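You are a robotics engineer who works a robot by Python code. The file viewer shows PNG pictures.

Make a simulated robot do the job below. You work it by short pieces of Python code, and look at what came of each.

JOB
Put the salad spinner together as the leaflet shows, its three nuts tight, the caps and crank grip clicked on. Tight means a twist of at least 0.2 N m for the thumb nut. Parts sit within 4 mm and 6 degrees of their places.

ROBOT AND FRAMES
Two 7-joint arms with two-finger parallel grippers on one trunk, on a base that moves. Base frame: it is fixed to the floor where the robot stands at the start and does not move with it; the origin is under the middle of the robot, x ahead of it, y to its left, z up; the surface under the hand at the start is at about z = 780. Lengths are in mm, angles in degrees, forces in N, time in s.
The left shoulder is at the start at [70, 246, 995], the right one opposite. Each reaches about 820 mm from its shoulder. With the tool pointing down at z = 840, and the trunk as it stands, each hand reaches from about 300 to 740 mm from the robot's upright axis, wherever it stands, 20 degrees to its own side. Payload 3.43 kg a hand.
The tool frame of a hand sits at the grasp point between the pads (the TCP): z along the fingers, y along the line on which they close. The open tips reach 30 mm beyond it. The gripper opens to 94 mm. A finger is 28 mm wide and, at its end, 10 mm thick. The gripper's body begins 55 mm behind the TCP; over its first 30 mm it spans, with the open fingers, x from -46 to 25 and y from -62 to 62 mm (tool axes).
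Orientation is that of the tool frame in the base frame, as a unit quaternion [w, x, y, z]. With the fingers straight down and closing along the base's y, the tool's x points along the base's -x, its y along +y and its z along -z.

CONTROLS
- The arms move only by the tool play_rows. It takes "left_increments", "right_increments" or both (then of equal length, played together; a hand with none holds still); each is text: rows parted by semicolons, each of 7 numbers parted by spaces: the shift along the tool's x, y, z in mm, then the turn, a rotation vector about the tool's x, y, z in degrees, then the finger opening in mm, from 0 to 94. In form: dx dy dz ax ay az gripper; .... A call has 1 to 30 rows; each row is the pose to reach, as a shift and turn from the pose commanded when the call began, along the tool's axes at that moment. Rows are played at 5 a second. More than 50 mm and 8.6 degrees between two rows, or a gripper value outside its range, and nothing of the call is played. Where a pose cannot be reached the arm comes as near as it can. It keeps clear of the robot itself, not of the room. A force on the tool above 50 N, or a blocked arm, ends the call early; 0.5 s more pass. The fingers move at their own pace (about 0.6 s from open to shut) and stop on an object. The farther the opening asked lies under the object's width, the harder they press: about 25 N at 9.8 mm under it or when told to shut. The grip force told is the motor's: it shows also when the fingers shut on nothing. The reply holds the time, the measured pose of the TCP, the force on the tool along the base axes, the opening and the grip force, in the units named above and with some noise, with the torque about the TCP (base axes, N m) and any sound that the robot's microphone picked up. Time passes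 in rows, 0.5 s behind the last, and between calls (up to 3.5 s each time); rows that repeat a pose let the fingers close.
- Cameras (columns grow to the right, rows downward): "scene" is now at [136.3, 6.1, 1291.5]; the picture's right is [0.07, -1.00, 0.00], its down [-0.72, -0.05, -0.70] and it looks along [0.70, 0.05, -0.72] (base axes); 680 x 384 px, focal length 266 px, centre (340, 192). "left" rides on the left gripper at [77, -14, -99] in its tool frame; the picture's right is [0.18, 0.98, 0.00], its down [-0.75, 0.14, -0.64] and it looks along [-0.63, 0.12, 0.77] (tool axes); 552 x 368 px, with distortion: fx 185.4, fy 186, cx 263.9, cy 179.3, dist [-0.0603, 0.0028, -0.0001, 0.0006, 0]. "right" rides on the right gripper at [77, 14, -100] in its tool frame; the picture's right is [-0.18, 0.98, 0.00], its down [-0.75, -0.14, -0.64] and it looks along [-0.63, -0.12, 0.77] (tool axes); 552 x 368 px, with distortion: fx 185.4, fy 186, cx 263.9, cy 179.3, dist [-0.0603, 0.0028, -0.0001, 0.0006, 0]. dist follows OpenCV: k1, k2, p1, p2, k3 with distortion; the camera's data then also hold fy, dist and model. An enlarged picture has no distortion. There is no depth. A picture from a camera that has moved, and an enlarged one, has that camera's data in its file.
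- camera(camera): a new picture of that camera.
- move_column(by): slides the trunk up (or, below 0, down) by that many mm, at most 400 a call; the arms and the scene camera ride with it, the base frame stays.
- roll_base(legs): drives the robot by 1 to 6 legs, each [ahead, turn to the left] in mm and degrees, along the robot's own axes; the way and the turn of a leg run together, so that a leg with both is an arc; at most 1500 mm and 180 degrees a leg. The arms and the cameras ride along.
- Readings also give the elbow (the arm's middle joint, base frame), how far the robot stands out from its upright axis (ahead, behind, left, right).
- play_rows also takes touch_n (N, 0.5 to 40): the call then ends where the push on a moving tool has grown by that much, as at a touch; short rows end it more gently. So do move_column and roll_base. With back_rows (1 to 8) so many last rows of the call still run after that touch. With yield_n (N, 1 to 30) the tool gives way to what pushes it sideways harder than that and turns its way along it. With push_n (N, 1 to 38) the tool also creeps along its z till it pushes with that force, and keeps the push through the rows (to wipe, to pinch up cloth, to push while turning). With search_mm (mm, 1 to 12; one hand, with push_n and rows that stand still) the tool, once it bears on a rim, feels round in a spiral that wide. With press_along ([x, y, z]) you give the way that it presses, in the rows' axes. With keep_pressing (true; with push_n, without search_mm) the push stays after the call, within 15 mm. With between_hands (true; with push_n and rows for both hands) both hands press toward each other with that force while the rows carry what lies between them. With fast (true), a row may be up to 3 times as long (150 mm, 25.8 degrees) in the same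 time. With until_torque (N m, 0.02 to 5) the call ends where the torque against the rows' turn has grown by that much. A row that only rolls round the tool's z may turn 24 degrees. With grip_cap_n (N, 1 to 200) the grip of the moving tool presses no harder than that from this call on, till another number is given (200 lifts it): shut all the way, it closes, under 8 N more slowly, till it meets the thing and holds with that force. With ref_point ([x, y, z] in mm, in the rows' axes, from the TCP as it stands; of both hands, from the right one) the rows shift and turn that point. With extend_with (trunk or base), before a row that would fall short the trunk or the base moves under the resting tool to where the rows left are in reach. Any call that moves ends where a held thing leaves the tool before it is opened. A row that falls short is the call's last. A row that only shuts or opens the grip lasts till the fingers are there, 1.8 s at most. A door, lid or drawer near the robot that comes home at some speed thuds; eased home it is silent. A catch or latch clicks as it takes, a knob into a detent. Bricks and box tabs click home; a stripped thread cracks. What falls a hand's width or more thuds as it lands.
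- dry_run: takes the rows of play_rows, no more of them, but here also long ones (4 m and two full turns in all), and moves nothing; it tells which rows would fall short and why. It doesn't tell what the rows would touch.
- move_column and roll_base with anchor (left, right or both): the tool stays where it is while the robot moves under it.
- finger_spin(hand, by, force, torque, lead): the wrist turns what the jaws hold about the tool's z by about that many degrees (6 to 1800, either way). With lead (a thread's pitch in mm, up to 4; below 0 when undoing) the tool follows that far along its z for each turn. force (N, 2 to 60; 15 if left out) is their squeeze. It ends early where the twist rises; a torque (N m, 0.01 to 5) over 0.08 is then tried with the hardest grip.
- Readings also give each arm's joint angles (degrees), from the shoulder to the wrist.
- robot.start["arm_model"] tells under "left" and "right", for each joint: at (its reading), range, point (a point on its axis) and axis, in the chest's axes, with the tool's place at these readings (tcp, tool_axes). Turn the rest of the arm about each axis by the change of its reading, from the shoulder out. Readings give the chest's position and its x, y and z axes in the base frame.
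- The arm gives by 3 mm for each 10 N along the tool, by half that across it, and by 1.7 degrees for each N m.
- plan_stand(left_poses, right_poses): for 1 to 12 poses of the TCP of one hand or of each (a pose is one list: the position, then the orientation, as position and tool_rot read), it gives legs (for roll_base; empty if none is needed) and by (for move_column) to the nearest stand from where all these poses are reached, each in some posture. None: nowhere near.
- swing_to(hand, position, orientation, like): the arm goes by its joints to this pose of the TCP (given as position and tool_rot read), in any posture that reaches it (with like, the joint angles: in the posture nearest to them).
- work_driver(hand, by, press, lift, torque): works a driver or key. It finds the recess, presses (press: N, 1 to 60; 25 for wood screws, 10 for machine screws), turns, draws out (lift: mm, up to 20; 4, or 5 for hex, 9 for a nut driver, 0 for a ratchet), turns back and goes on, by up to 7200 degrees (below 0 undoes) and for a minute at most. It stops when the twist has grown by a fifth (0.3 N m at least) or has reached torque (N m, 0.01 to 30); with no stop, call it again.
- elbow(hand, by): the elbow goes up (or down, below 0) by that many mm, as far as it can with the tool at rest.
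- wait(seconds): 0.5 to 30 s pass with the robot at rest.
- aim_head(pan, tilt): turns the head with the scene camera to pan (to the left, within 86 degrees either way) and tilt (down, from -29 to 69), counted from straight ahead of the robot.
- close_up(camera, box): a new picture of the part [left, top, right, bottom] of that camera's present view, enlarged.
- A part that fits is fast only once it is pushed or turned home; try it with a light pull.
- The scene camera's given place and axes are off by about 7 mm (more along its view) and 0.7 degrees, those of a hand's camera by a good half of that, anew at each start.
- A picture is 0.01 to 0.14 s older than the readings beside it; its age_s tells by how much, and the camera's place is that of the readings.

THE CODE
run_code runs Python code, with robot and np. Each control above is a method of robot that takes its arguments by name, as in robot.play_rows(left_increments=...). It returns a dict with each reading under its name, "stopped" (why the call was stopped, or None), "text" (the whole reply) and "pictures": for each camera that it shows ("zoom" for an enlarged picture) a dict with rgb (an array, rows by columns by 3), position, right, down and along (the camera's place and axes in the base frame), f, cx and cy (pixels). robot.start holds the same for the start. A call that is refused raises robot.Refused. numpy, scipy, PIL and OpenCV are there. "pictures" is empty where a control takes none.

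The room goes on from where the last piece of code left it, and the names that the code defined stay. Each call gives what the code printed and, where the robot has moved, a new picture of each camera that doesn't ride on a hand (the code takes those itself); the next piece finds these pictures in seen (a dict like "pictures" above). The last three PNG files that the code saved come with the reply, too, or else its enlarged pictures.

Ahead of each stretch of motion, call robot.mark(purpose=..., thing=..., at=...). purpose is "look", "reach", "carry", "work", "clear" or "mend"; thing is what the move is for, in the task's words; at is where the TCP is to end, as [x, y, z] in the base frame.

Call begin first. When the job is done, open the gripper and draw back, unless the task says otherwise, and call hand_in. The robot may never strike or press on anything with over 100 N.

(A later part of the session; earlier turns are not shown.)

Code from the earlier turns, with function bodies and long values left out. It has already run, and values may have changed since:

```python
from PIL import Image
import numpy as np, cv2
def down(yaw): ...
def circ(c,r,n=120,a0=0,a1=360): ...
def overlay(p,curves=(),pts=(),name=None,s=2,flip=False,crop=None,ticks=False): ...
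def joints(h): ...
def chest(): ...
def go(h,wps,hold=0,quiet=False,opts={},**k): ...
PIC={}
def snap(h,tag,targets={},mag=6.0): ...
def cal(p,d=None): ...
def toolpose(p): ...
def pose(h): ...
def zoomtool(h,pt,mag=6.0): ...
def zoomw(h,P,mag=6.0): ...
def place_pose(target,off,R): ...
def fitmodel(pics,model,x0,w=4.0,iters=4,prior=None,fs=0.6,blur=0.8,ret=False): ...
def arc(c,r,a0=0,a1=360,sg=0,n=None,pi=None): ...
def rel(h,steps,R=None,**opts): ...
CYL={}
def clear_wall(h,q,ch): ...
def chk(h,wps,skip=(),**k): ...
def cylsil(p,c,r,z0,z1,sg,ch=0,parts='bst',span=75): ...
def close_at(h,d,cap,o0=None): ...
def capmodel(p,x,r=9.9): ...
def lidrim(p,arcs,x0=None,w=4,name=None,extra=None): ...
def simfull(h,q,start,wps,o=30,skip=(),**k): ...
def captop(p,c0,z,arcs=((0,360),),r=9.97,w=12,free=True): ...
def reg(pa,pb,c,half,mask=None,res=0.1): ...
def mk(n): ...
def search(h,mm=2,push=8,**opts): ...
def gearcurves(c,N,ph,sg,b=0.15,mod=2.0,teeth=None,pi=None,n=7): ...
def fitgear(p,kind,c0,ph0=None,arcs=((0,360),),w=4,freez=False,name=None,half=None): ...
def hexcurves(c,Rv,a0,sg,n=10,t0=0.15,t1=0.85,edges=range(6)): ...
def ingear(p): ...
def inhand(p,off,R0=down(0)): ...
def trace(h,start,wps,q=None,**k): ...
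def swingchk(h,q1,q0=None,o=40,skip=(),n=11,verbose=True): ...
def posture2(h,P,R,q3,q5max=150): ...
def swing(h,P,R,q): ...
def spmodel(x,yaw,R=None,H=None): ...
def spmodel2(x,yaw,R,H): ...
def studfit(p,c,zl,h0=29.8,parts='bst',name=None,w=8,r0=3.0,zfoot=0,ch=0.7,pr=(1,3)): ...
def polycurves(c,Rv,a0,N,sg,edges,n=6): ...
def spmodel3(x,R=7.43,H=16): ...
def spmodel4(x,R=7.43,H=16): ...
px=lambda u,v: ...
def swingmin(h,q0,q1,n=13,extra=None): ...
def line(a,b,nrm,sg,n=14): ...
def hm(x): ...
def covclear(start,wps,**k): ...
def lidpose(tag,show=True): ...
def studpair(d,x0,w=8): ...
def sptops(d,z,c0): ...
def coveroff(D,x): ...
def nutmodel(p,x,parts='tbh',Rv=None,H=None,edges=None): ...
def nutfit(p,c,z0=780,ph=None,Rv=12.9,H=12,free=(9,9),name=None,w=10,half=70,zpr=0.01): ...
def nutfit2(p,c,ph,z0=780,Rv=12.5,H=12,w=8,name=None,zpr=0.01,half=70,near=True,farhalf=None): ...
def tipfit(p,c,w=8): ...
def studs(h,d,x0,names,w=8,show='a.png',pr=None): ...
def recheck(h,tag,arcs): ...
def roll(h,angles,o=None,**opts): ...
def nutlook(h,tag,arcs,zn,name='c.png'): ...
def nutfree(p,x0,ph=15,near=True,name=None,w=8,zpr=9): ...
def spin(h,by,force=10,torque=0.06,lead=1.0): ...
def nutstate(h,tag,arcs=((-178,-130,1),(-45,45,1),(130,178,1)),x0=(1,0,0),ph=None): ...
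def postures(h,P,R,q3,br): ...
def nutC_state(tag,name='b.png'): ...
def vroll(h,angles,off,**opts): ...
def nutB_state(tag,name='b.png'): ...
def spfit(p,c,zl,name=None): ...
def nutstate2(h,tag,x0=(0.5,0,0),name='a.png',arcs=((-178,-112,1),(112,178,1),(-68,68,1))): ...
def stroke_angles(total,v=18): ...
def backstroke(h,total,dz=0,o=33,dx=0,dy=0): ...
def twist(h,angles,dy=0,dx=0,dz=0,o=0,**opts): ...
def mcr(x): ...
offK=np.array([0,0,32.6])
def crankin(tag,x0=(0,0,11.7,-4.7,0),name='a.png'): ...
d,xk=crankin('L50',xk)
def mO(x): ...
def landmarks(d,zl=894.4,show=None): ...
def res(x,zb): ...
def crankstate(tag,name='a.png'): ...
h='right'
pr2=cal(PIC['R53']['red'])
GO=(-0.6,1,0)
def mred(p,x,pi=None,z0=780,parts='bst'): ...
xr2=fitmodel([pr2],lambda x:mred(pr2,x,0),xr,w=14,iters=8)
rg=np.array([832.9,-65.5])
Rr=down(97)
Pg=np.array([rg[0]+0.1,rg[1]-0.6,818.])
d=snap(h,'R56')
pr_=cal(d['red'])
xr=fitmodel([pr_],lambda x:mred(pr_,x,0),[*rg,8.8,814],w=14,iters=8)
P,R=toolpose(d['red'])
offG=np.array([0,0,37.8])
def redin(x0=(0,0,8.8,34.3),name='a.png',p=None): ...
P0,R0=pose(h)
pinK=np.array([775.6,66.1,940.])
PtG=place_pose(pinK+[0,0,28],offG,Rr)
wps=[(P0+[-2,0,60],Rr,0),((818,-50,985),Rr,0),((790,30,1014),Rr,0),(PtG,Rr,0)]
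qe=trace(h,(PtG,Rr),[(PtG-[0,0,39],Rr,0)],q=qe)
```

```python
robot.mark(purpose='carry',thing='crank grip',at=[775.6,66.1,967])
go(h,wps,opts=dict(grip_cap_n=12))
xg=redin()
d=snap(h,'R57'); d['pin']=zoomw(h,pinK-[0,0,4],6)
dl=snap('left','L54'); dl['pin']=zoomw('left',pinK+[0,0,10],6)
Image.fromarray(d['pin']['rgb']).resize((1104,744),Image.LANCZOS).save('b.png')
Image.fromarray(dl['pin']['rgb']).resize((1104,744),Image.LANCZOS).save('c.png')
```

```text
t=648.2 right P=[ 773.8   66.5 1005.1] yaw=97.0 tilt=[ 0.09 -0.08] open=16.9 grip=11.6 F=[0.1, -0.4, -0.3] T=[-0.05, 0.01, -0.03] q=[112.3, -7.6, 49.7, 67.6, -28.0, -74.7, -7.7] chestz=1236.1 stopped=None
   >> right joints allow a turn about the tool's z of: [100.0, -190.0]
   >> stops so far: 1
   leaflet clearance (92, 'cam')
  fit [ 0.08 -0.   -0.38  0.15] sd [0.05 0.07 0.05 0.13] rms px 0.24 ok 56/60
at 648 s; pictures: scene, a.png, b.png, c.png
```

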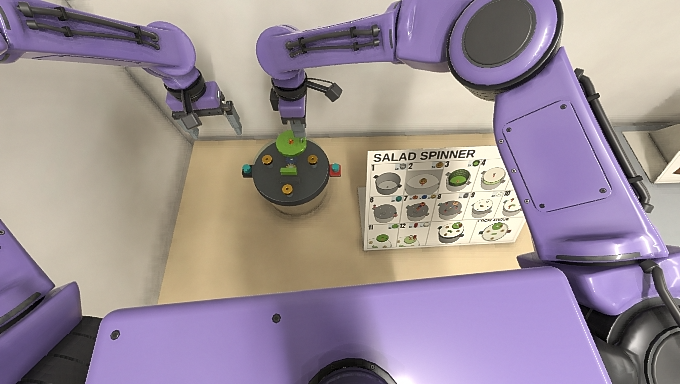

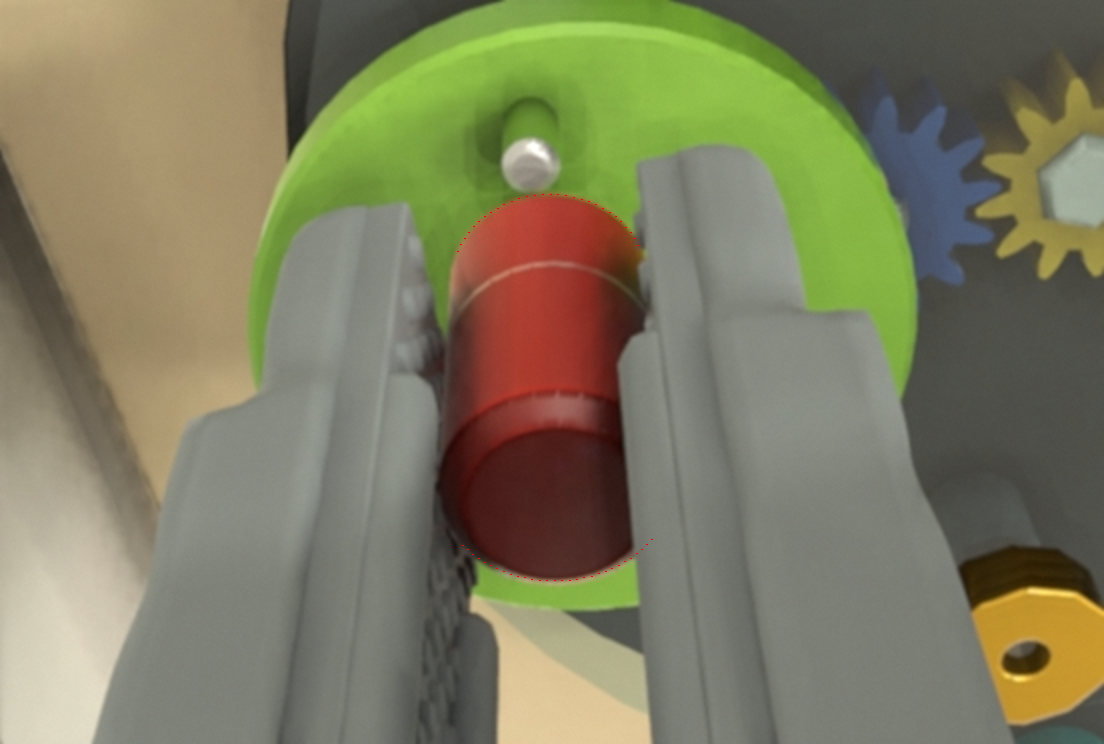

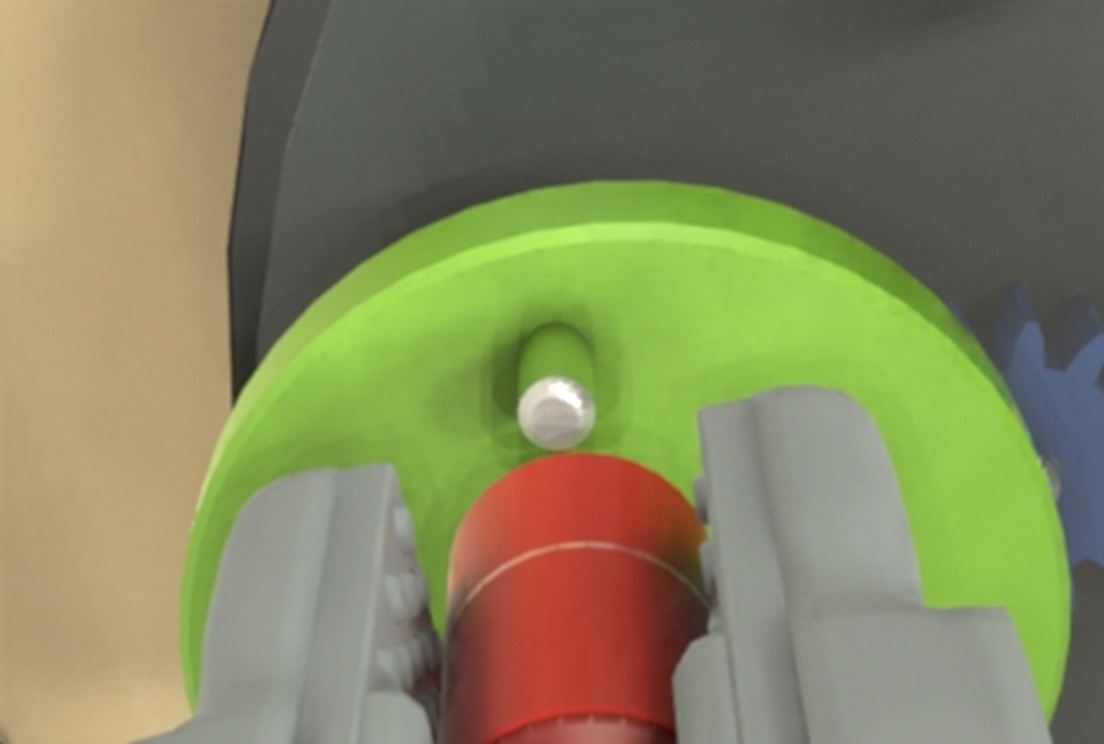

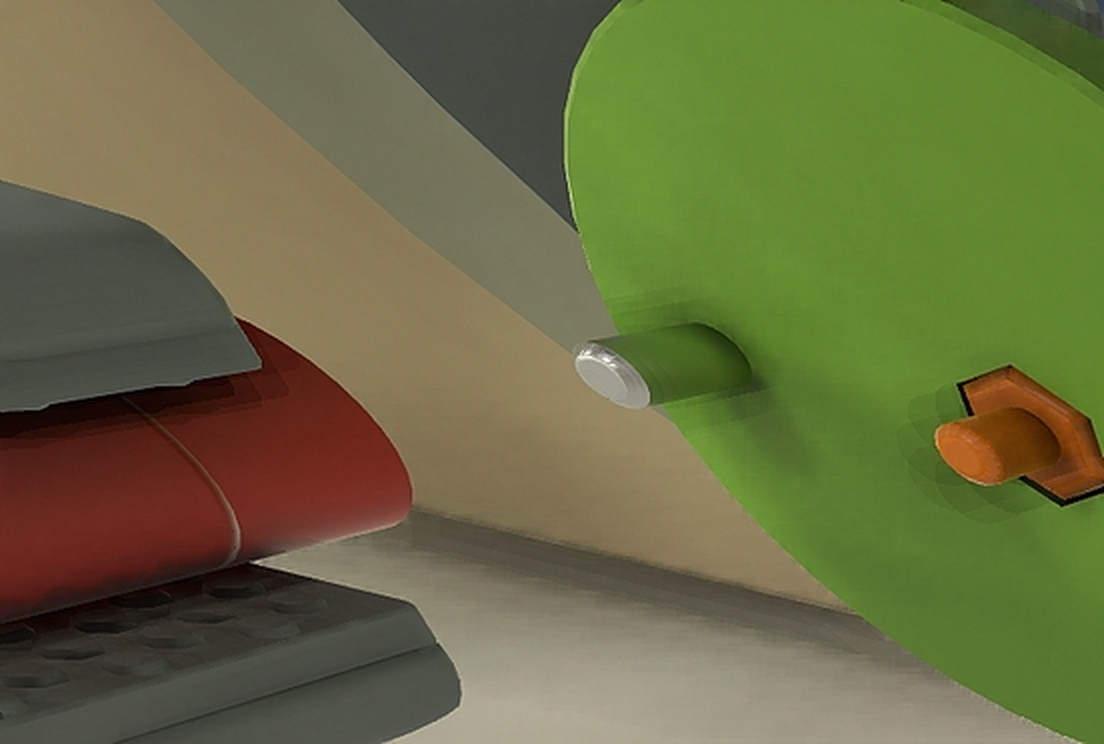

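```python
BL=(0,0,1)
def pinfit(p,c,zb,hp=None,name=None,r=3.0):
    a=np.degrees(np.arctan2(p['position'][1]-c[1],p['position'][0]-c[0]))
    m=lambda x:[arc((x[0],x[1],zb+x[2]-1),r,0,360,(0,0,-1),n=48),arc((x[0],x[1],zb),r,a-60,a+60,0,n=20)]
    x=fitmodel(p,m,[c[0],c[1],hp or 11],w=12,iters=7,prior=[99,99,0.001 if hp else 99])
    if name: overlay(p,[np.concatenate([v[0] for v in m(x)])],name=name,s=2)
    return x
# pin height from the crank-in-hand picture
g=inhand(PIC['L50']['crank'],offK); pd=np.radians(xk[3]-90)
xp=pinfit(g,(xk[0]+30*np.cos(pd),xk[1]+30*np.sin(pd)),xk[2]); print('pin radius',np.hypot(xp[0]-xk[0],xp[1]-xk[1]),'dir',np.degrees(np.arctan2(xp[1]-xk[1],xp[0]-xk[0]))-xk[3])
x=lidrim(cal(d['base']),[(-178,-105,1),(-75,-10,1),(120,178,1)],name='a.png')
pp=cal(d['pin']); zc=x[2]+34.2
xpR=pinfit(pp,pinK,zc,name='b.png'); xpR2=pinfit(pp,xpR,zc,hp=xp[2])
P,R=toolpose(d['pin']); gb=P+R@(offG+down(0).T@np.array([xg[0],xg[1],0])); print('grip bottom',gb,'pin',xpR2,zc+xp[2])
pl=cal(dl['pin']); xpL=pinfit(pl,pinK,928.6,hp=xp[2])
aL=np.degrees(np.arctan2(pl['position'][1]-gb[1],pl['position'][0]-gb[0]))
mL=lambda x:[arc(x[:3],8.8,aL-45,aL+75,GO,n=30)]+[cylsil(pl,x,8.8,x[2],x[2]+14,GO,parts='s')[1]]
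xgL=fitmodel(pl,mL,gb,w=14,iters=7,prior=[9,9,1]); overlay(pl,[np.concatenate([v[0] for v in mL(xgL)]),circ((xpL[0],xpL[1],928.6+xp[2]-1),3)],name='c.png',s=2)
print('right cam: pin-grip',np.r_[xpR2[:2],zc+xp[2]]-gb,' left cam:',np.r_[xpL[:2],928.6+xp[2]]-xgL)
```

```text
fit [ -1.49 -30.01  11.83] sd [0.11 0.07 0.18] rms px 0.26 ok 62/68
pin radius 29.958756096390427 dir -90.20245628166593
  fit [706.77  88.78 894.59] sd [0.25 0.17 0.45] rms px 0.19 ok 94/97
  fit [775.4   67.42  11.9 ] sd [0.03 0.05 0.15] rms px 0.23 ok 65/68
  fit [775.4   67.44  11.83] sd [0.03 0.03 0.  ] rms px 0.24 ok 65/68
grip bottom [773.8   66.05 967.95] pin [775.4   67.44  11.83] 940.6201911944788
  fit [775.71  66.35  11.83] sd [0.05 0.05 0.  ] rms px 0.37 ok 64/68
  fit [772.05  68.48 969.16] sd [1.14 1.95 1.67] rms px 0.27 ok 29/44
right cam: pin-grip [  1.6    1.39 -27.33]  left cam: [  3.66  -2.14 -28.73]
at 648 s; pictures: a.png, b.png, c.png
```

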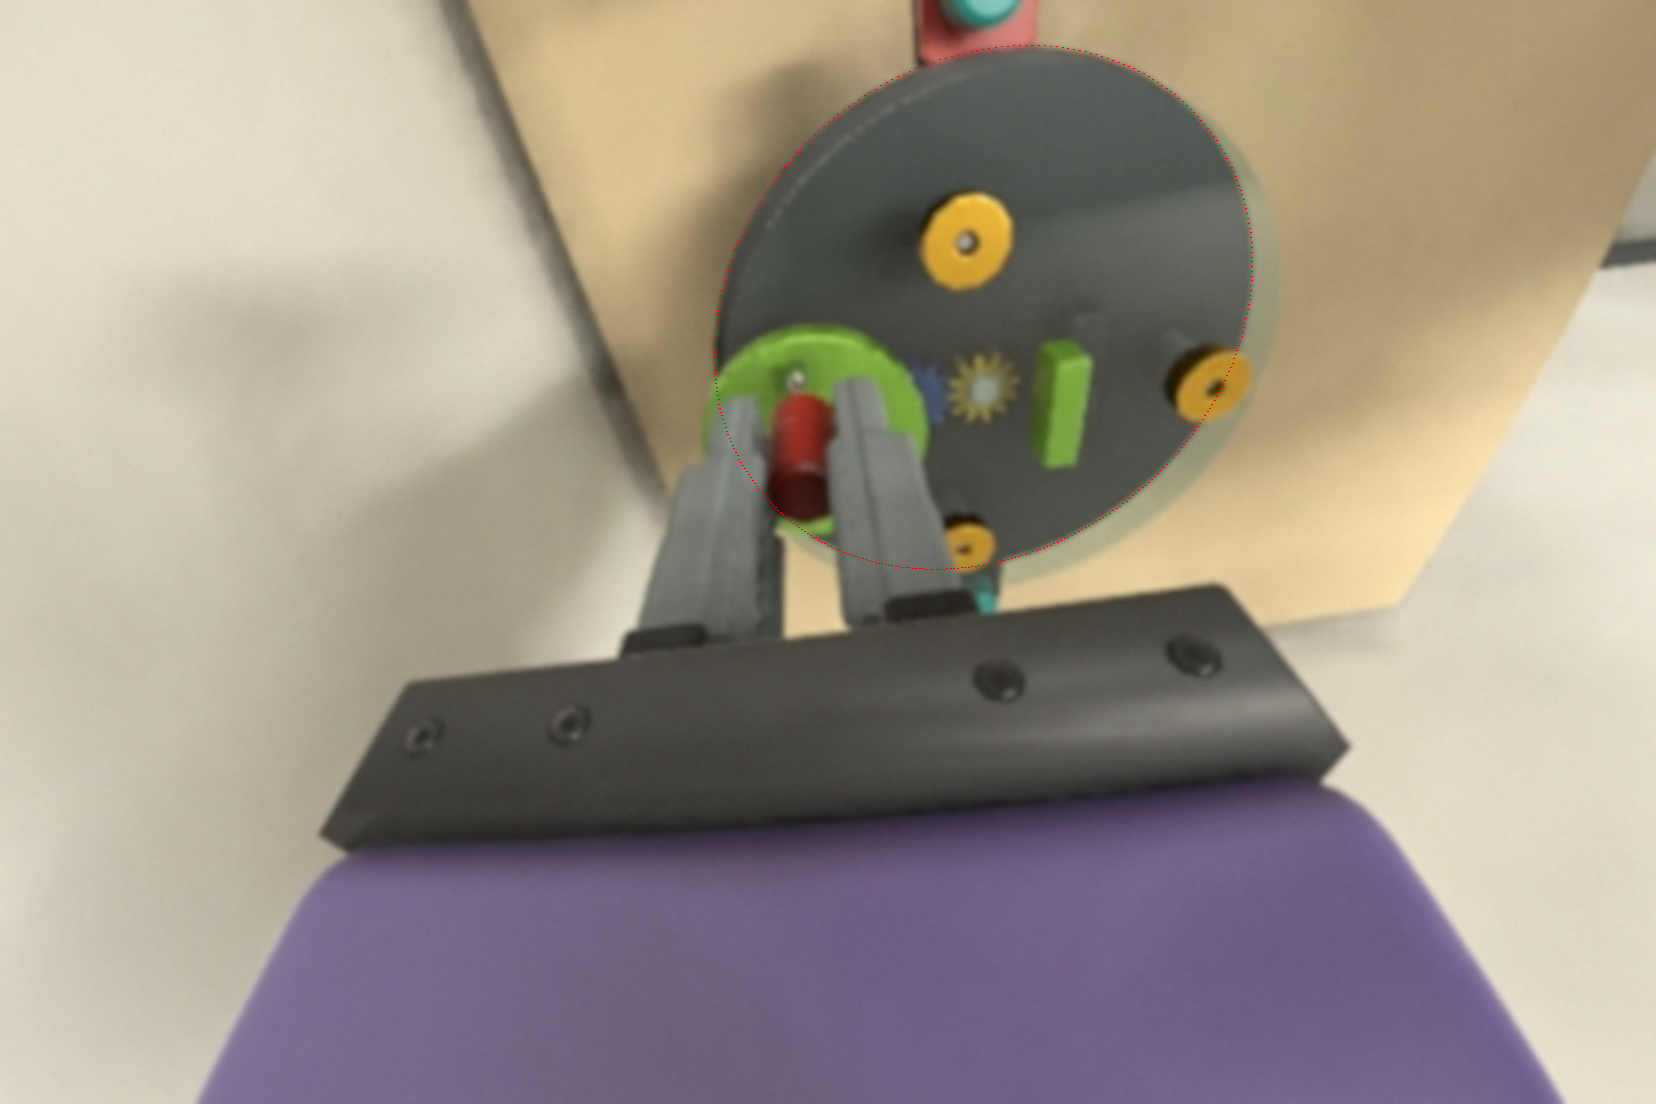

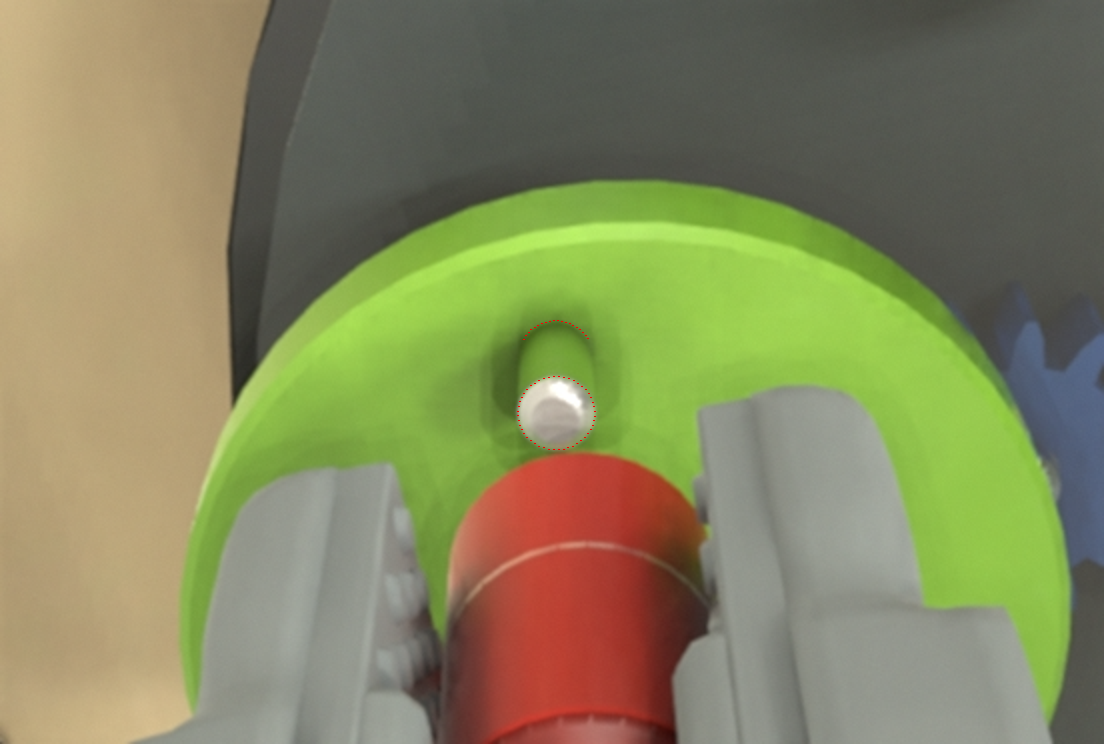

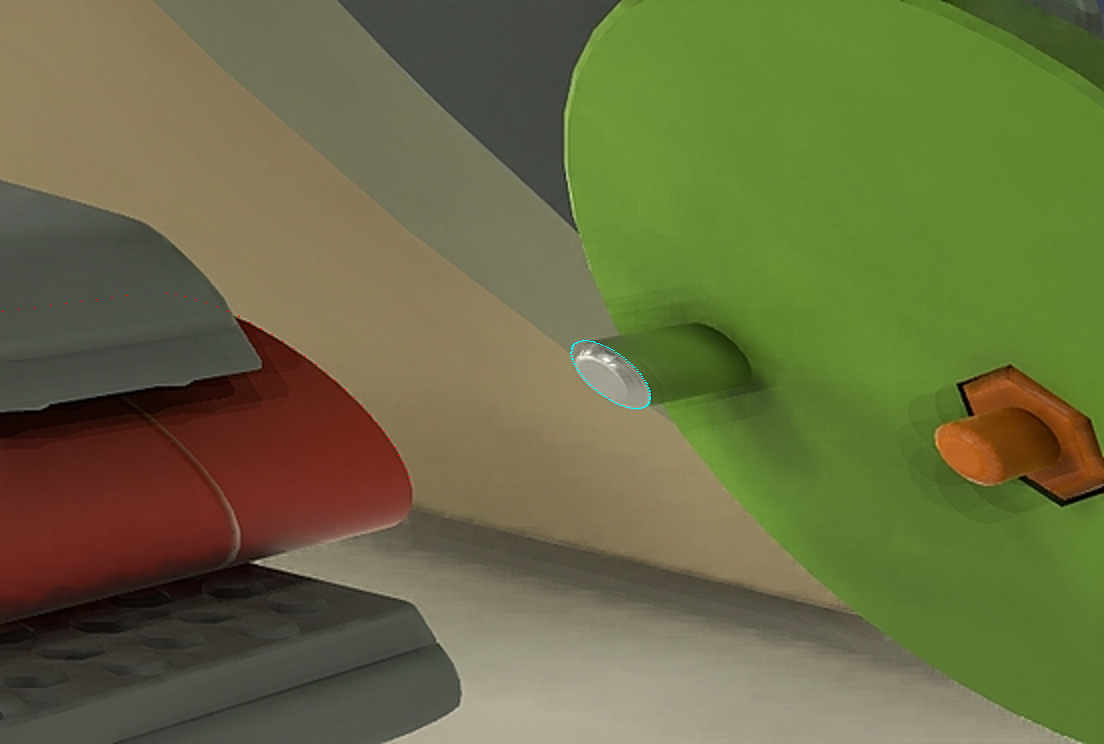

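```python
def rimfit(p,c,zb,spans=((-60,60),)):
    a=np.degrees(np.arctan2(p['position'][1]-c[1],p['position'][0]-c[0]))
    m=lambda x:[arc((x[0],x[1],zb+0.3),39.5,a+a0,a+a1,(0,-1,1),n=50) for a0,a1 in spans]+[arc((x[0],x[1],zb+11),39.5,a+a0,a+a1,(0,-1,1),n=16) for a0,a1 in ((-100,-72),(72,100))]
    return fitmodel(p,m,c[:2],w=10,iters=6)
ckR0=rimfit(pp,np.array([771.3,96.5]),zc-11.9)
pinR=np.array([775.45,66.91,941.7]); pinL=np.r_[xpL[:2],928.6+xp[2]]
rel(h,[(0.8,0.45,-7),(1.65,0.9,-15),(1.65,0.9,-21),(1.65,0.9,-23.2)])
def gripstate(tag):
    d=snap(h,tag); d['pin']=zoomw(h,pinK-[0,0,4],6); p=cal(d['pin']); sh=rimfit(p,ckR0,zc-11.9)-ckR0
    xg_=redin(xg,p=d['pin'] if False else None)
    P,R=toolpose(d['pin']); gb=P+R@(offG+down(0).T@np.array([xg_[0],xg_[1],0])); eR=pinR+[*sh,0]-gb
    d['l']=zoomw('left',pinK+[0,0,3],6); pl=cal(d['l']); 
    mL=lambda x:[arc(x[:3],8.8,aL-35,aL+75,GO,n=30)]+[cylsil(pl,x,8.8,x[2],x[2]+14,GO,parts='s')[1]]
    xL=fitmodel(pl,mL,pinL-eR,w=12,iters=7,prior=[9,9,0.001]); overlay(pl,[np.concatenate([v[0] for v in mL(xL)]),circ(pinL-[0,0,1],3)],name='c.png',s=2)
    Image.fromarray(d['pin']['rgb']).resize((1104,744),Image.LANCZOS).save('b.png')
    print('pin-grip right',eR,'left (same z)',pinL-xL,'crank shift',sh); return d,eR,pinL-xL
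d,eR,eL=gripstate('R58')
```

```text
fit [771.03  96.91] sd [0.08 0.04] rms px 0.57 ok 44/82
t=649.3 right P=[776.   67.1 982.2] yaw=97.0 tilt=[0.16 0.01] open=16.9 grip=12.1 F=[0.3, 0.2, -0.3] T=[-0.01, -0.02, -0.03] q=[109.5, -8.7, 48.2, 65.8, -29.3, -72.7, -8.8] chestz=1236.1 stopped=None
   >> right joints allow a turn about the tool's z of: [100.0, -180.0]
   >> stops so far: 1
  fit [771.    96.37] sd [0.05 0.03] rms px 0.51 ok 57/82
  fit [ 0.02  0.   -0.46  0.22] sd [0.05 0.07 0.05 0.14] rms px 0.29 ok 54/60
  fit [777.66  65.9  942.17] sd [0.08 0.08 0.  ] rms px 0.53 ok 33/44
pin-grip right [-0.76 -0.62 -1.74] left (same z) [-1.95  0.44 -1.74] crank shift [-0.04 -0.54]
at 649 s; pictures: scene, a.png, c.png, b.png
```

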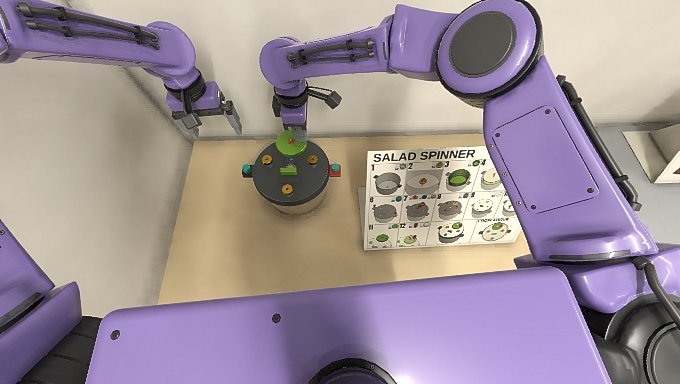

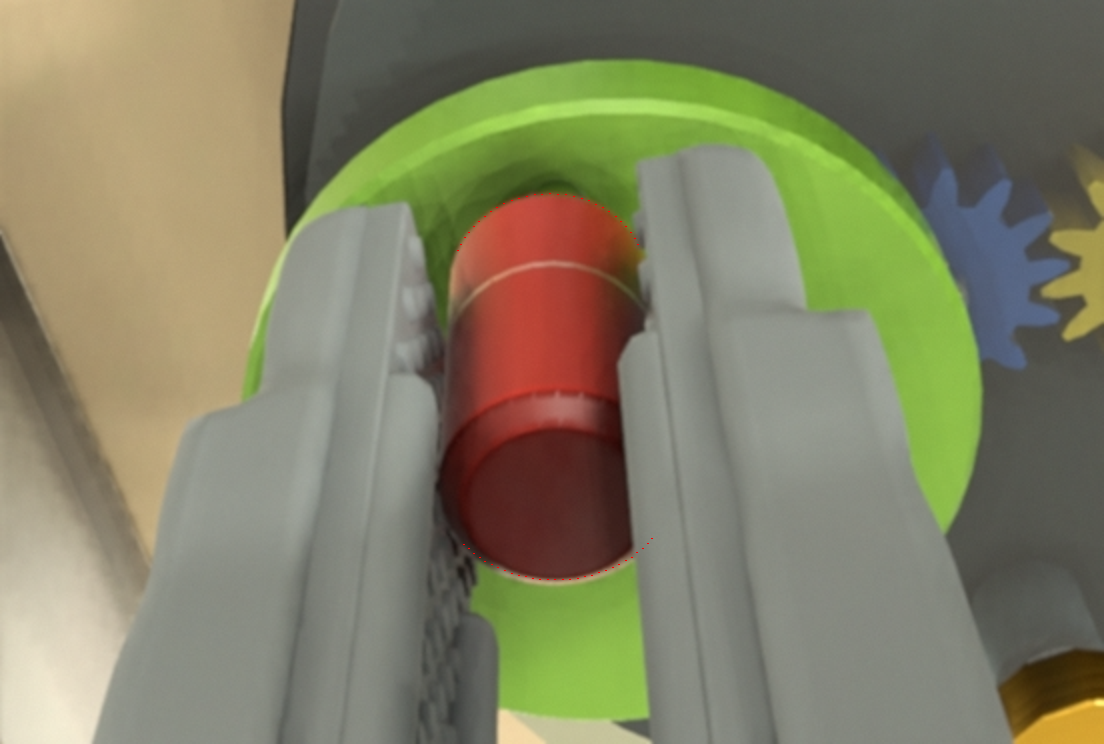

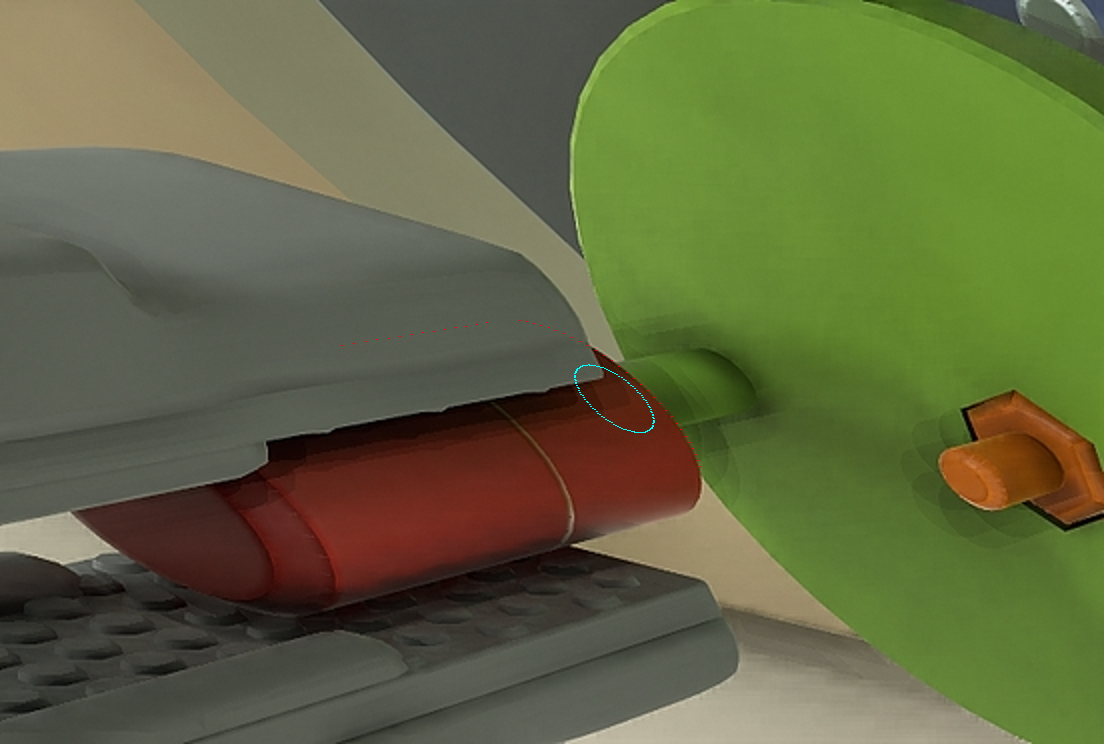

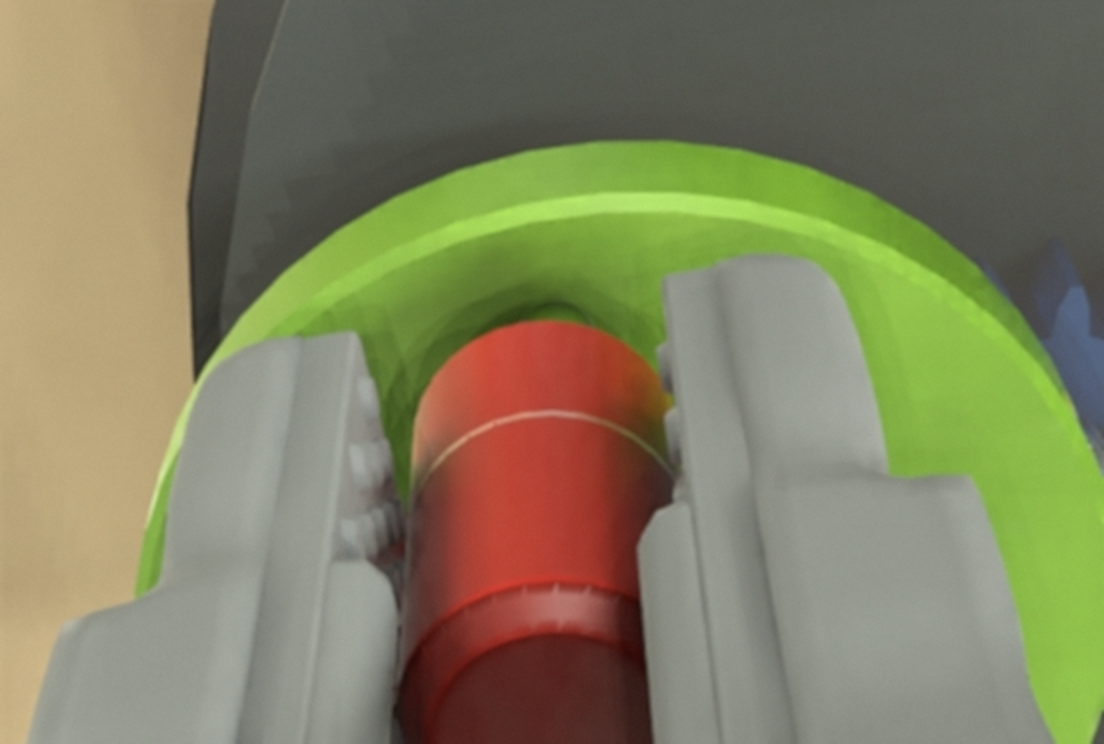

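```python
pl=cal(d['l'])
mL=lambda x:[arc(x[:3],8.9,aL-85,aL+5,GO,n=30)]+[cylsil(pl,x,8.9,x[2],x[2]+14,GO,parts='s')[0]]
xL=fitmodel(pl,mL,pinL-eR,w=12,iters=7,prior=[9,9,0.001])
mP=lambda x:[arc((x[0],x[1],928.6),3,aL-80,aL+80,0,n=20)]+cylsil(pl,x,3,928.6,934,0,parts='s')
xP=fitmodel(pl,mP,pinL[:2],w=8,iters=6)
overlay(pl,[np.concatenate([v[0] for v in mL(xL)]),np.concatenate([v[0] for v in mP(xP)])],name='c.png',s=2)
eL=np.r_[xP,pinL[2]]-xL; print('left',eL,'right',eR)
rR=pinR-cal(d['pin'])['position']; rR/=-rR[2]; rL=pinL-pl['position']; rL/=-rL[2]
A=np.c_[rR,-rL]; ts=np.linalg.lstsq(A,eL-eR,rcond=None)[0]; print(ts,eR+ts[0]*rR,eL+ts[1]*rL)
```

```text
fit [777.47  65.72 942.17] sd [0.07 0.05 0.  ] rms px 0.29 ok 41/44
  fit [775.73  66.65] sd [0.06 0.08] rms px 0.26 ok 43/48
left [-1.74  0.94 -1.74] right [-0.76 -0.62 -1.74]
[1.05 1.11] [-0.75 -0.07 -2.79] [-1.03 -0.18 -2.85]
at 649 s; pictures: c.png
```

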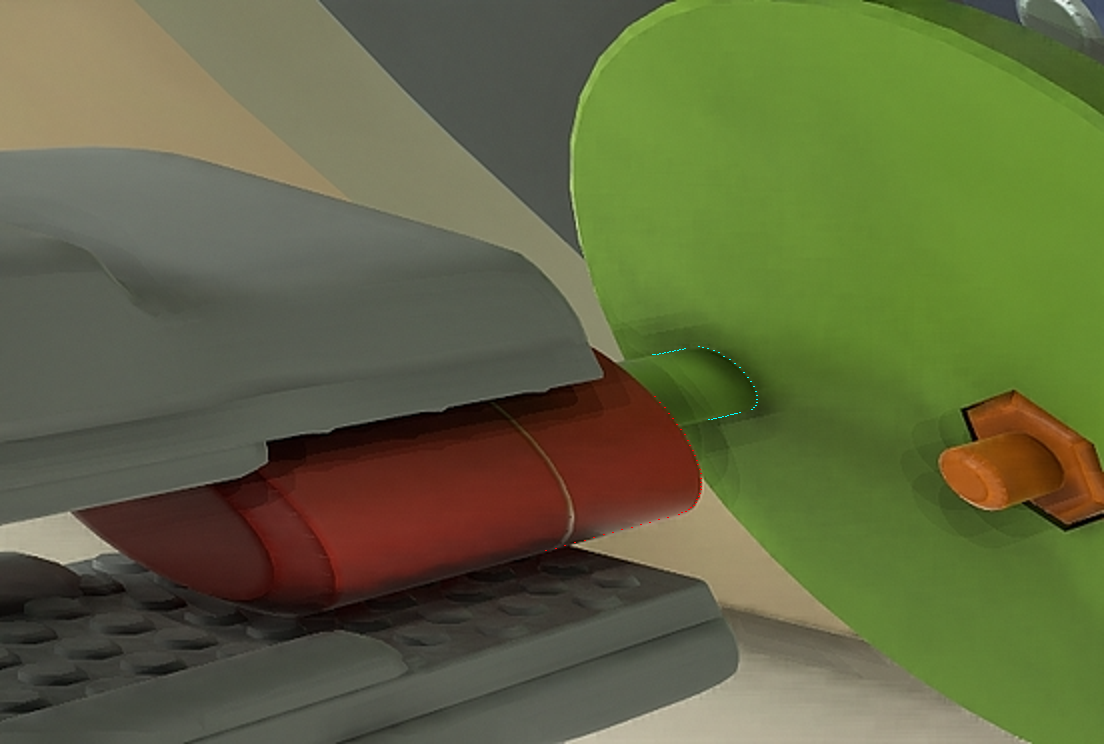

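```python
r=rel(h,[(-0.8,-0.1,-z) for z in (1,2.5,4,5.5,7,8.5,10,11.5,13,14.5,16,17.5)],touch_n=3,grip_cap_n=16)
def gripstate(tag,e0):
    d=snap(h,tag); d['pin']=zoomw(h,pinK-[0,0,4],6); p=cal(d['pin']); sh=rimfit(p,ckR0,zc-11.9)-ckR0
    xg_=redin(xg)
    P,R=toolpose(d['pin']); gb=P+R@(offG+down(0).T@np.array([xg_[0],xg_[1],0])); eR=pinR+[*sh,0]-gb
    d['l']=zoomw('left',pinK+[0,0,3],6)
    Image.fromarray(d['l']['rgb']).resize((1104,744),Image.LANCZOS).save('c.png')
    print('pin-grip right',eR,'crank shift',sh); return d,eR
d,eR=gripstate('R59',eR)
```

```text
t=651.2 right P=[776.5  65.3 975.8] yaw=97.1 tilt=[ 0.09 -0.08] open=16.8 grip=14.4 F=[0.1, -0.7, 1.5] T=[-0.02, -0.02, -0.01] q=[109.0, -9.0, 47.7, 65.6, -29.5, -72.1, -9.1] chestz=1236.0 stopped=stopped in row 7 (right hand): the force on the tool changed by as much as was asked; the commanded pose now lies on the row's line, as far along as the tool got
   >> right joints allow a turn about the tool's z of: [100.0, -180.0]
   >> stops so far: 1
   >> stopped in row 7 (right hand): the force on the tool changed by as much as was asked; the commanded pose now lies on the row's line, as far along as the tool got
  fit [771.14  95.13] sd [0.05 0.03] rms px 0.42 ok 53/82
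  fit [-0.01  0.   -0.5   0.15] sd [0.05 0.08 0.06 0.14] rms px 0.27 ok 55/60
pin-grip right [-0.62 -0.11  3.98] crank shift [ 0.11 -1.78]
at 651 s; pictures: scene, a.png, c.png
```

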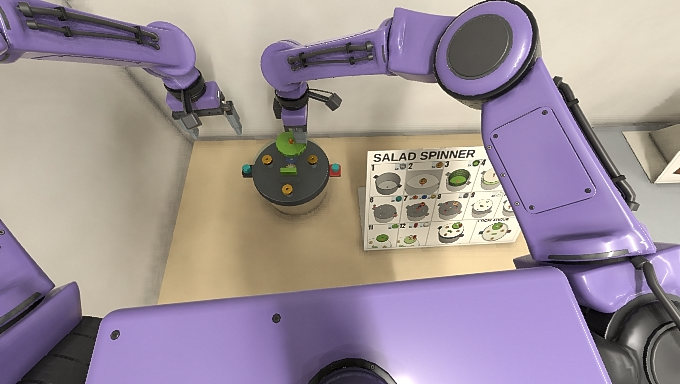

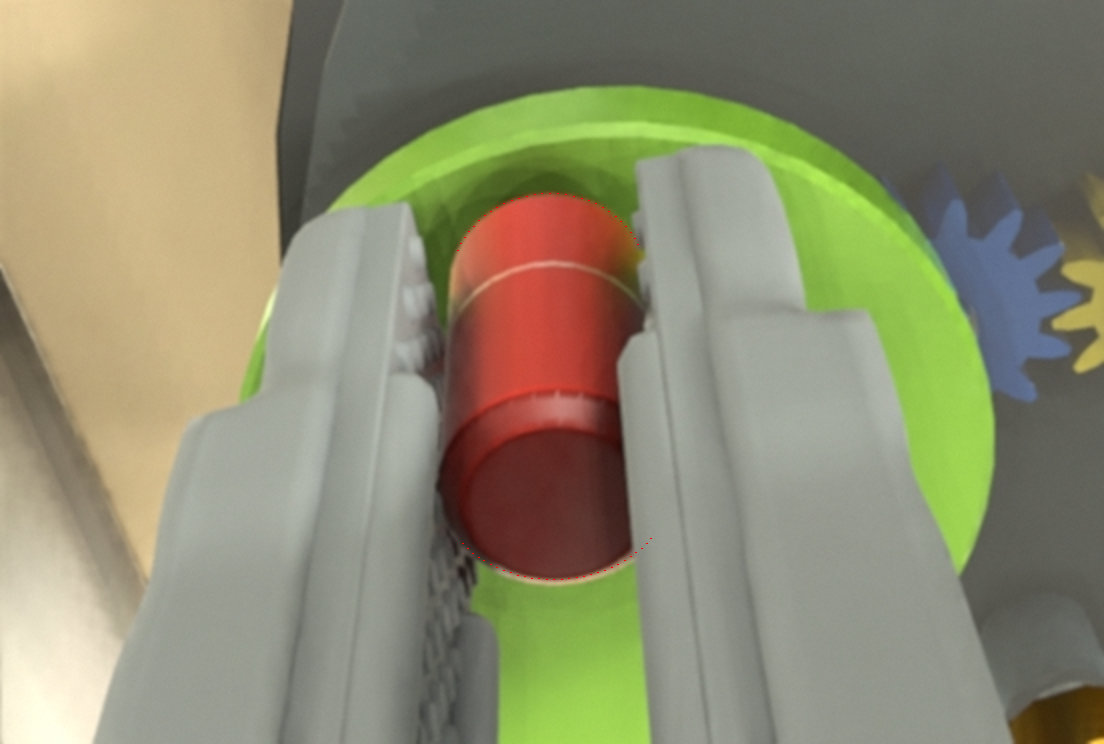

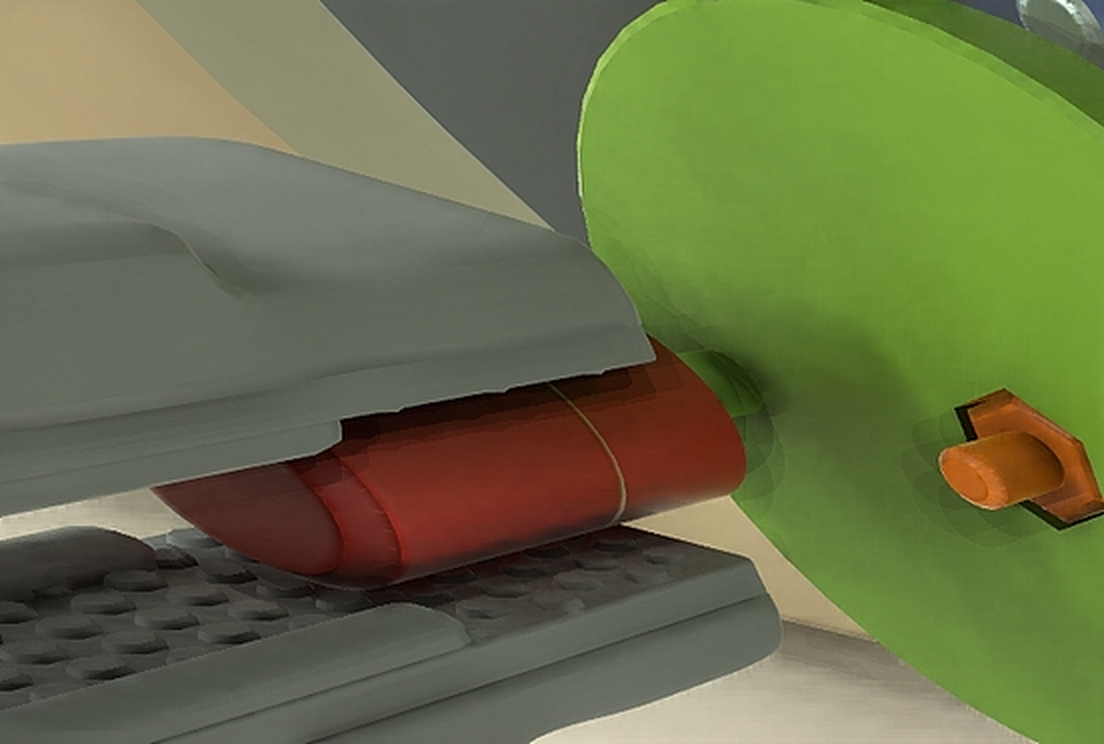

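```python
robot.mark(purpose='work',thing='crank grip (press home)',at=[776,65.5,965])
r=roll(h,[0]*10,push_n=8,yield_n=1.5)
d,eR=gripstate('R60',eR)
```

```text
t=653.4 right P=[775.4  64.1 966.7] yaw=97.0 tilt=[0.23 0.26] open=16.8 grip=15.1 F=[-0.5, -1.3, 7.6] T=[0.11, 0.02, 0.0] q=[107.8, -9.3, 47.1, 65.0, -30.3, -70.7, -9.7] chestz=1237.0 stopped=None
   >> left_mean force: [-0.15, 0.11, 0.04]
   >> right_mean force: [0.52, -0.82, 3.67]
   >> right joints allow a turn about the tool's z of: [100.0, -180.0]
   >> heard: snap
   >> stops so far: 1
  fit [770.62  95.69] sd [0.06 0.03] rms px 0.38 ok 46/82
  fit [-0.07 -0.02 -0.65 -0.05] sd [0.06 0.09 0.06 0.13] rms px 0.46 ok 53/60
pin-grip right [-1.04  0.28 12.93] crank shift [-0.41 -1.21]
at 653 s; pictures: scene, a.png, c.png
```

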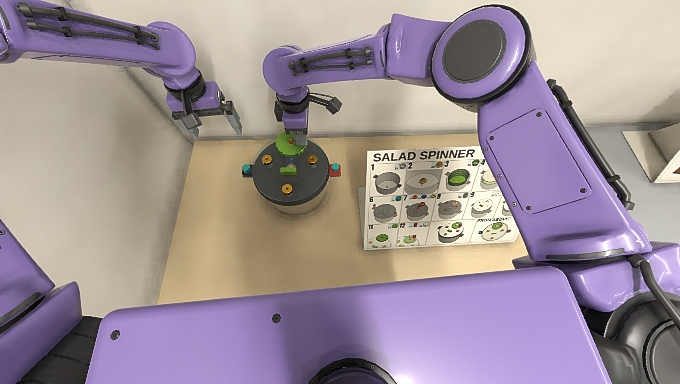

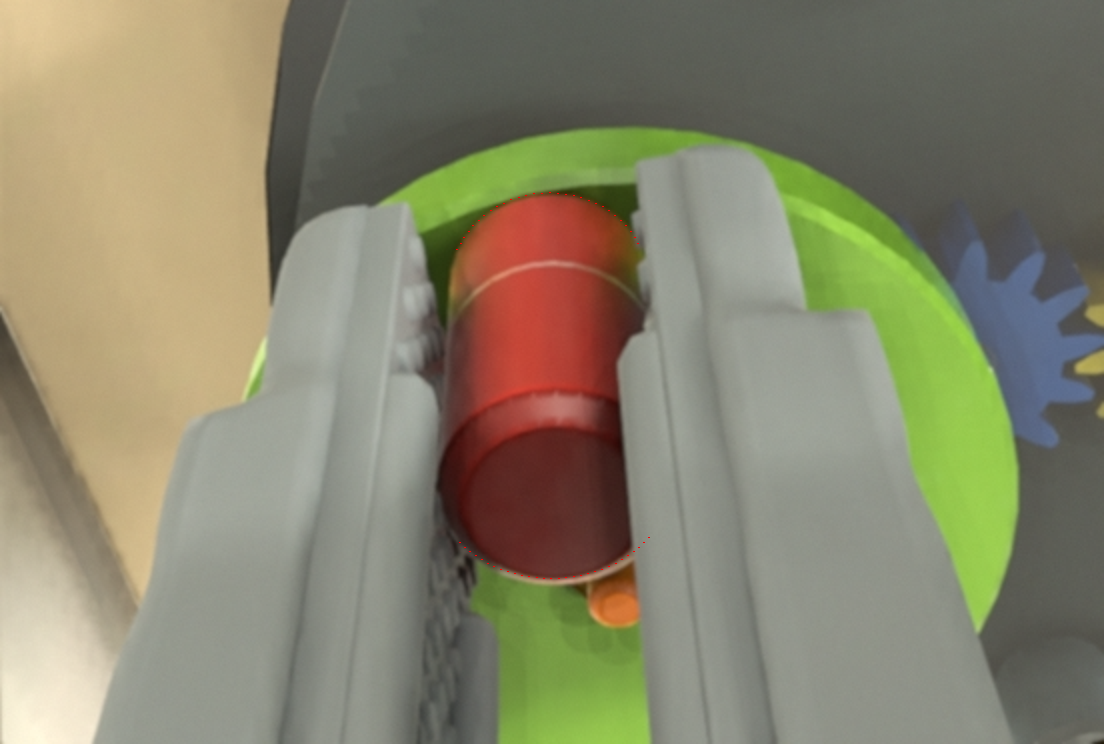

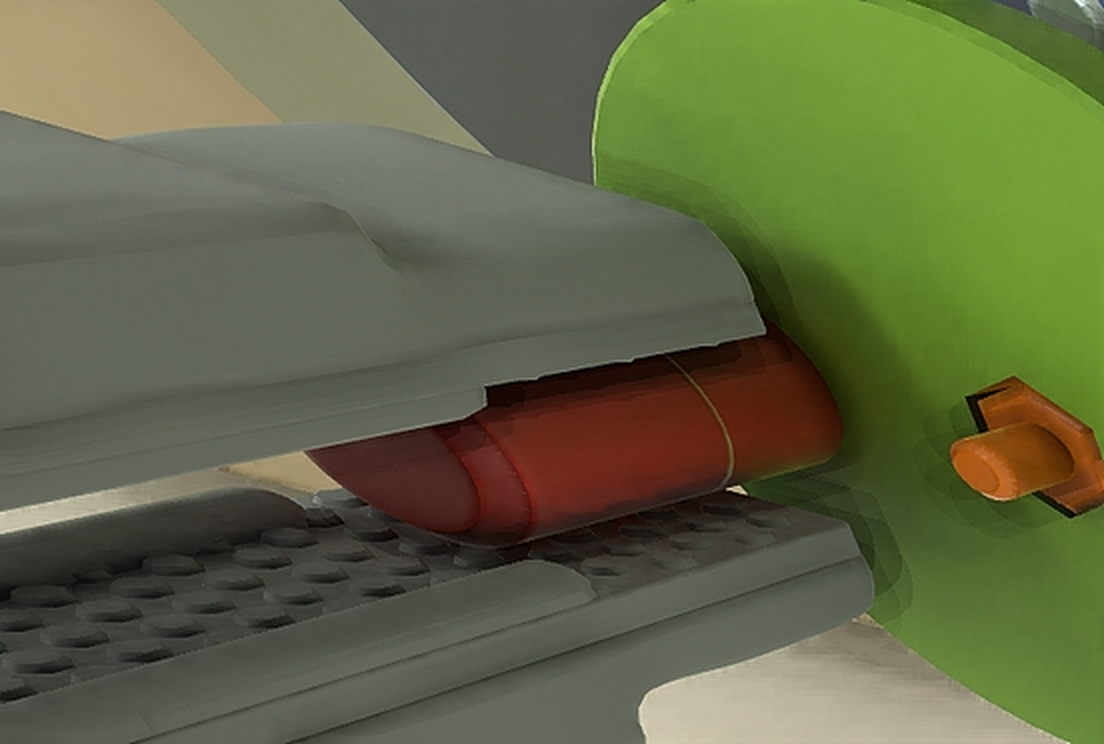

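```python
robot.mark(purpose='work',thing='crank grip (light pull)',at=[775.4,64.5,970])
r=rel(h,[(0,0.2,2.5),(0,0.4,4.5),(0,0.5,6.0),(0,0.5,6.0),(0,0.5,6.0)])
d,eR=gripstate('R61',eR)
```

```text
t=654.5 right P=[777.3  67.8 967.6] yaw=97.1 tilt=[ 0.01 -0.16] open=16.8 grip=14.2 F=[-0.4, -0.6, -0.6] T=[-0.06, -0.01, -0.01] q=[108.1, -9.7, 47.1, 64.8, -29.7, -71.4, -9.4] chestz=1237.0 stopped=None
   >> left_mean force: [-0.14, -0.17, -0.25]
   >> right_mean force: [-0.03, -1.63, -0.93]
   >> right joints allow a turn about the tool's z of: [100.0, -180.0]
   >> stops so far: 1
  fit [770.91  96.37] sd [0.06 0.03] rms px 0.48 ok 47/82
  fit [-0.01  0.06 -0.64 -0.05] sd [0.05 0.09 0.06 0.13] rms px 0.45 ok 52/60
pin-grip right [-1.06  0.33 11.71] crank shift [-0.12 -0.54]
at 655 s; pictures: scene, a.png, c.png
```

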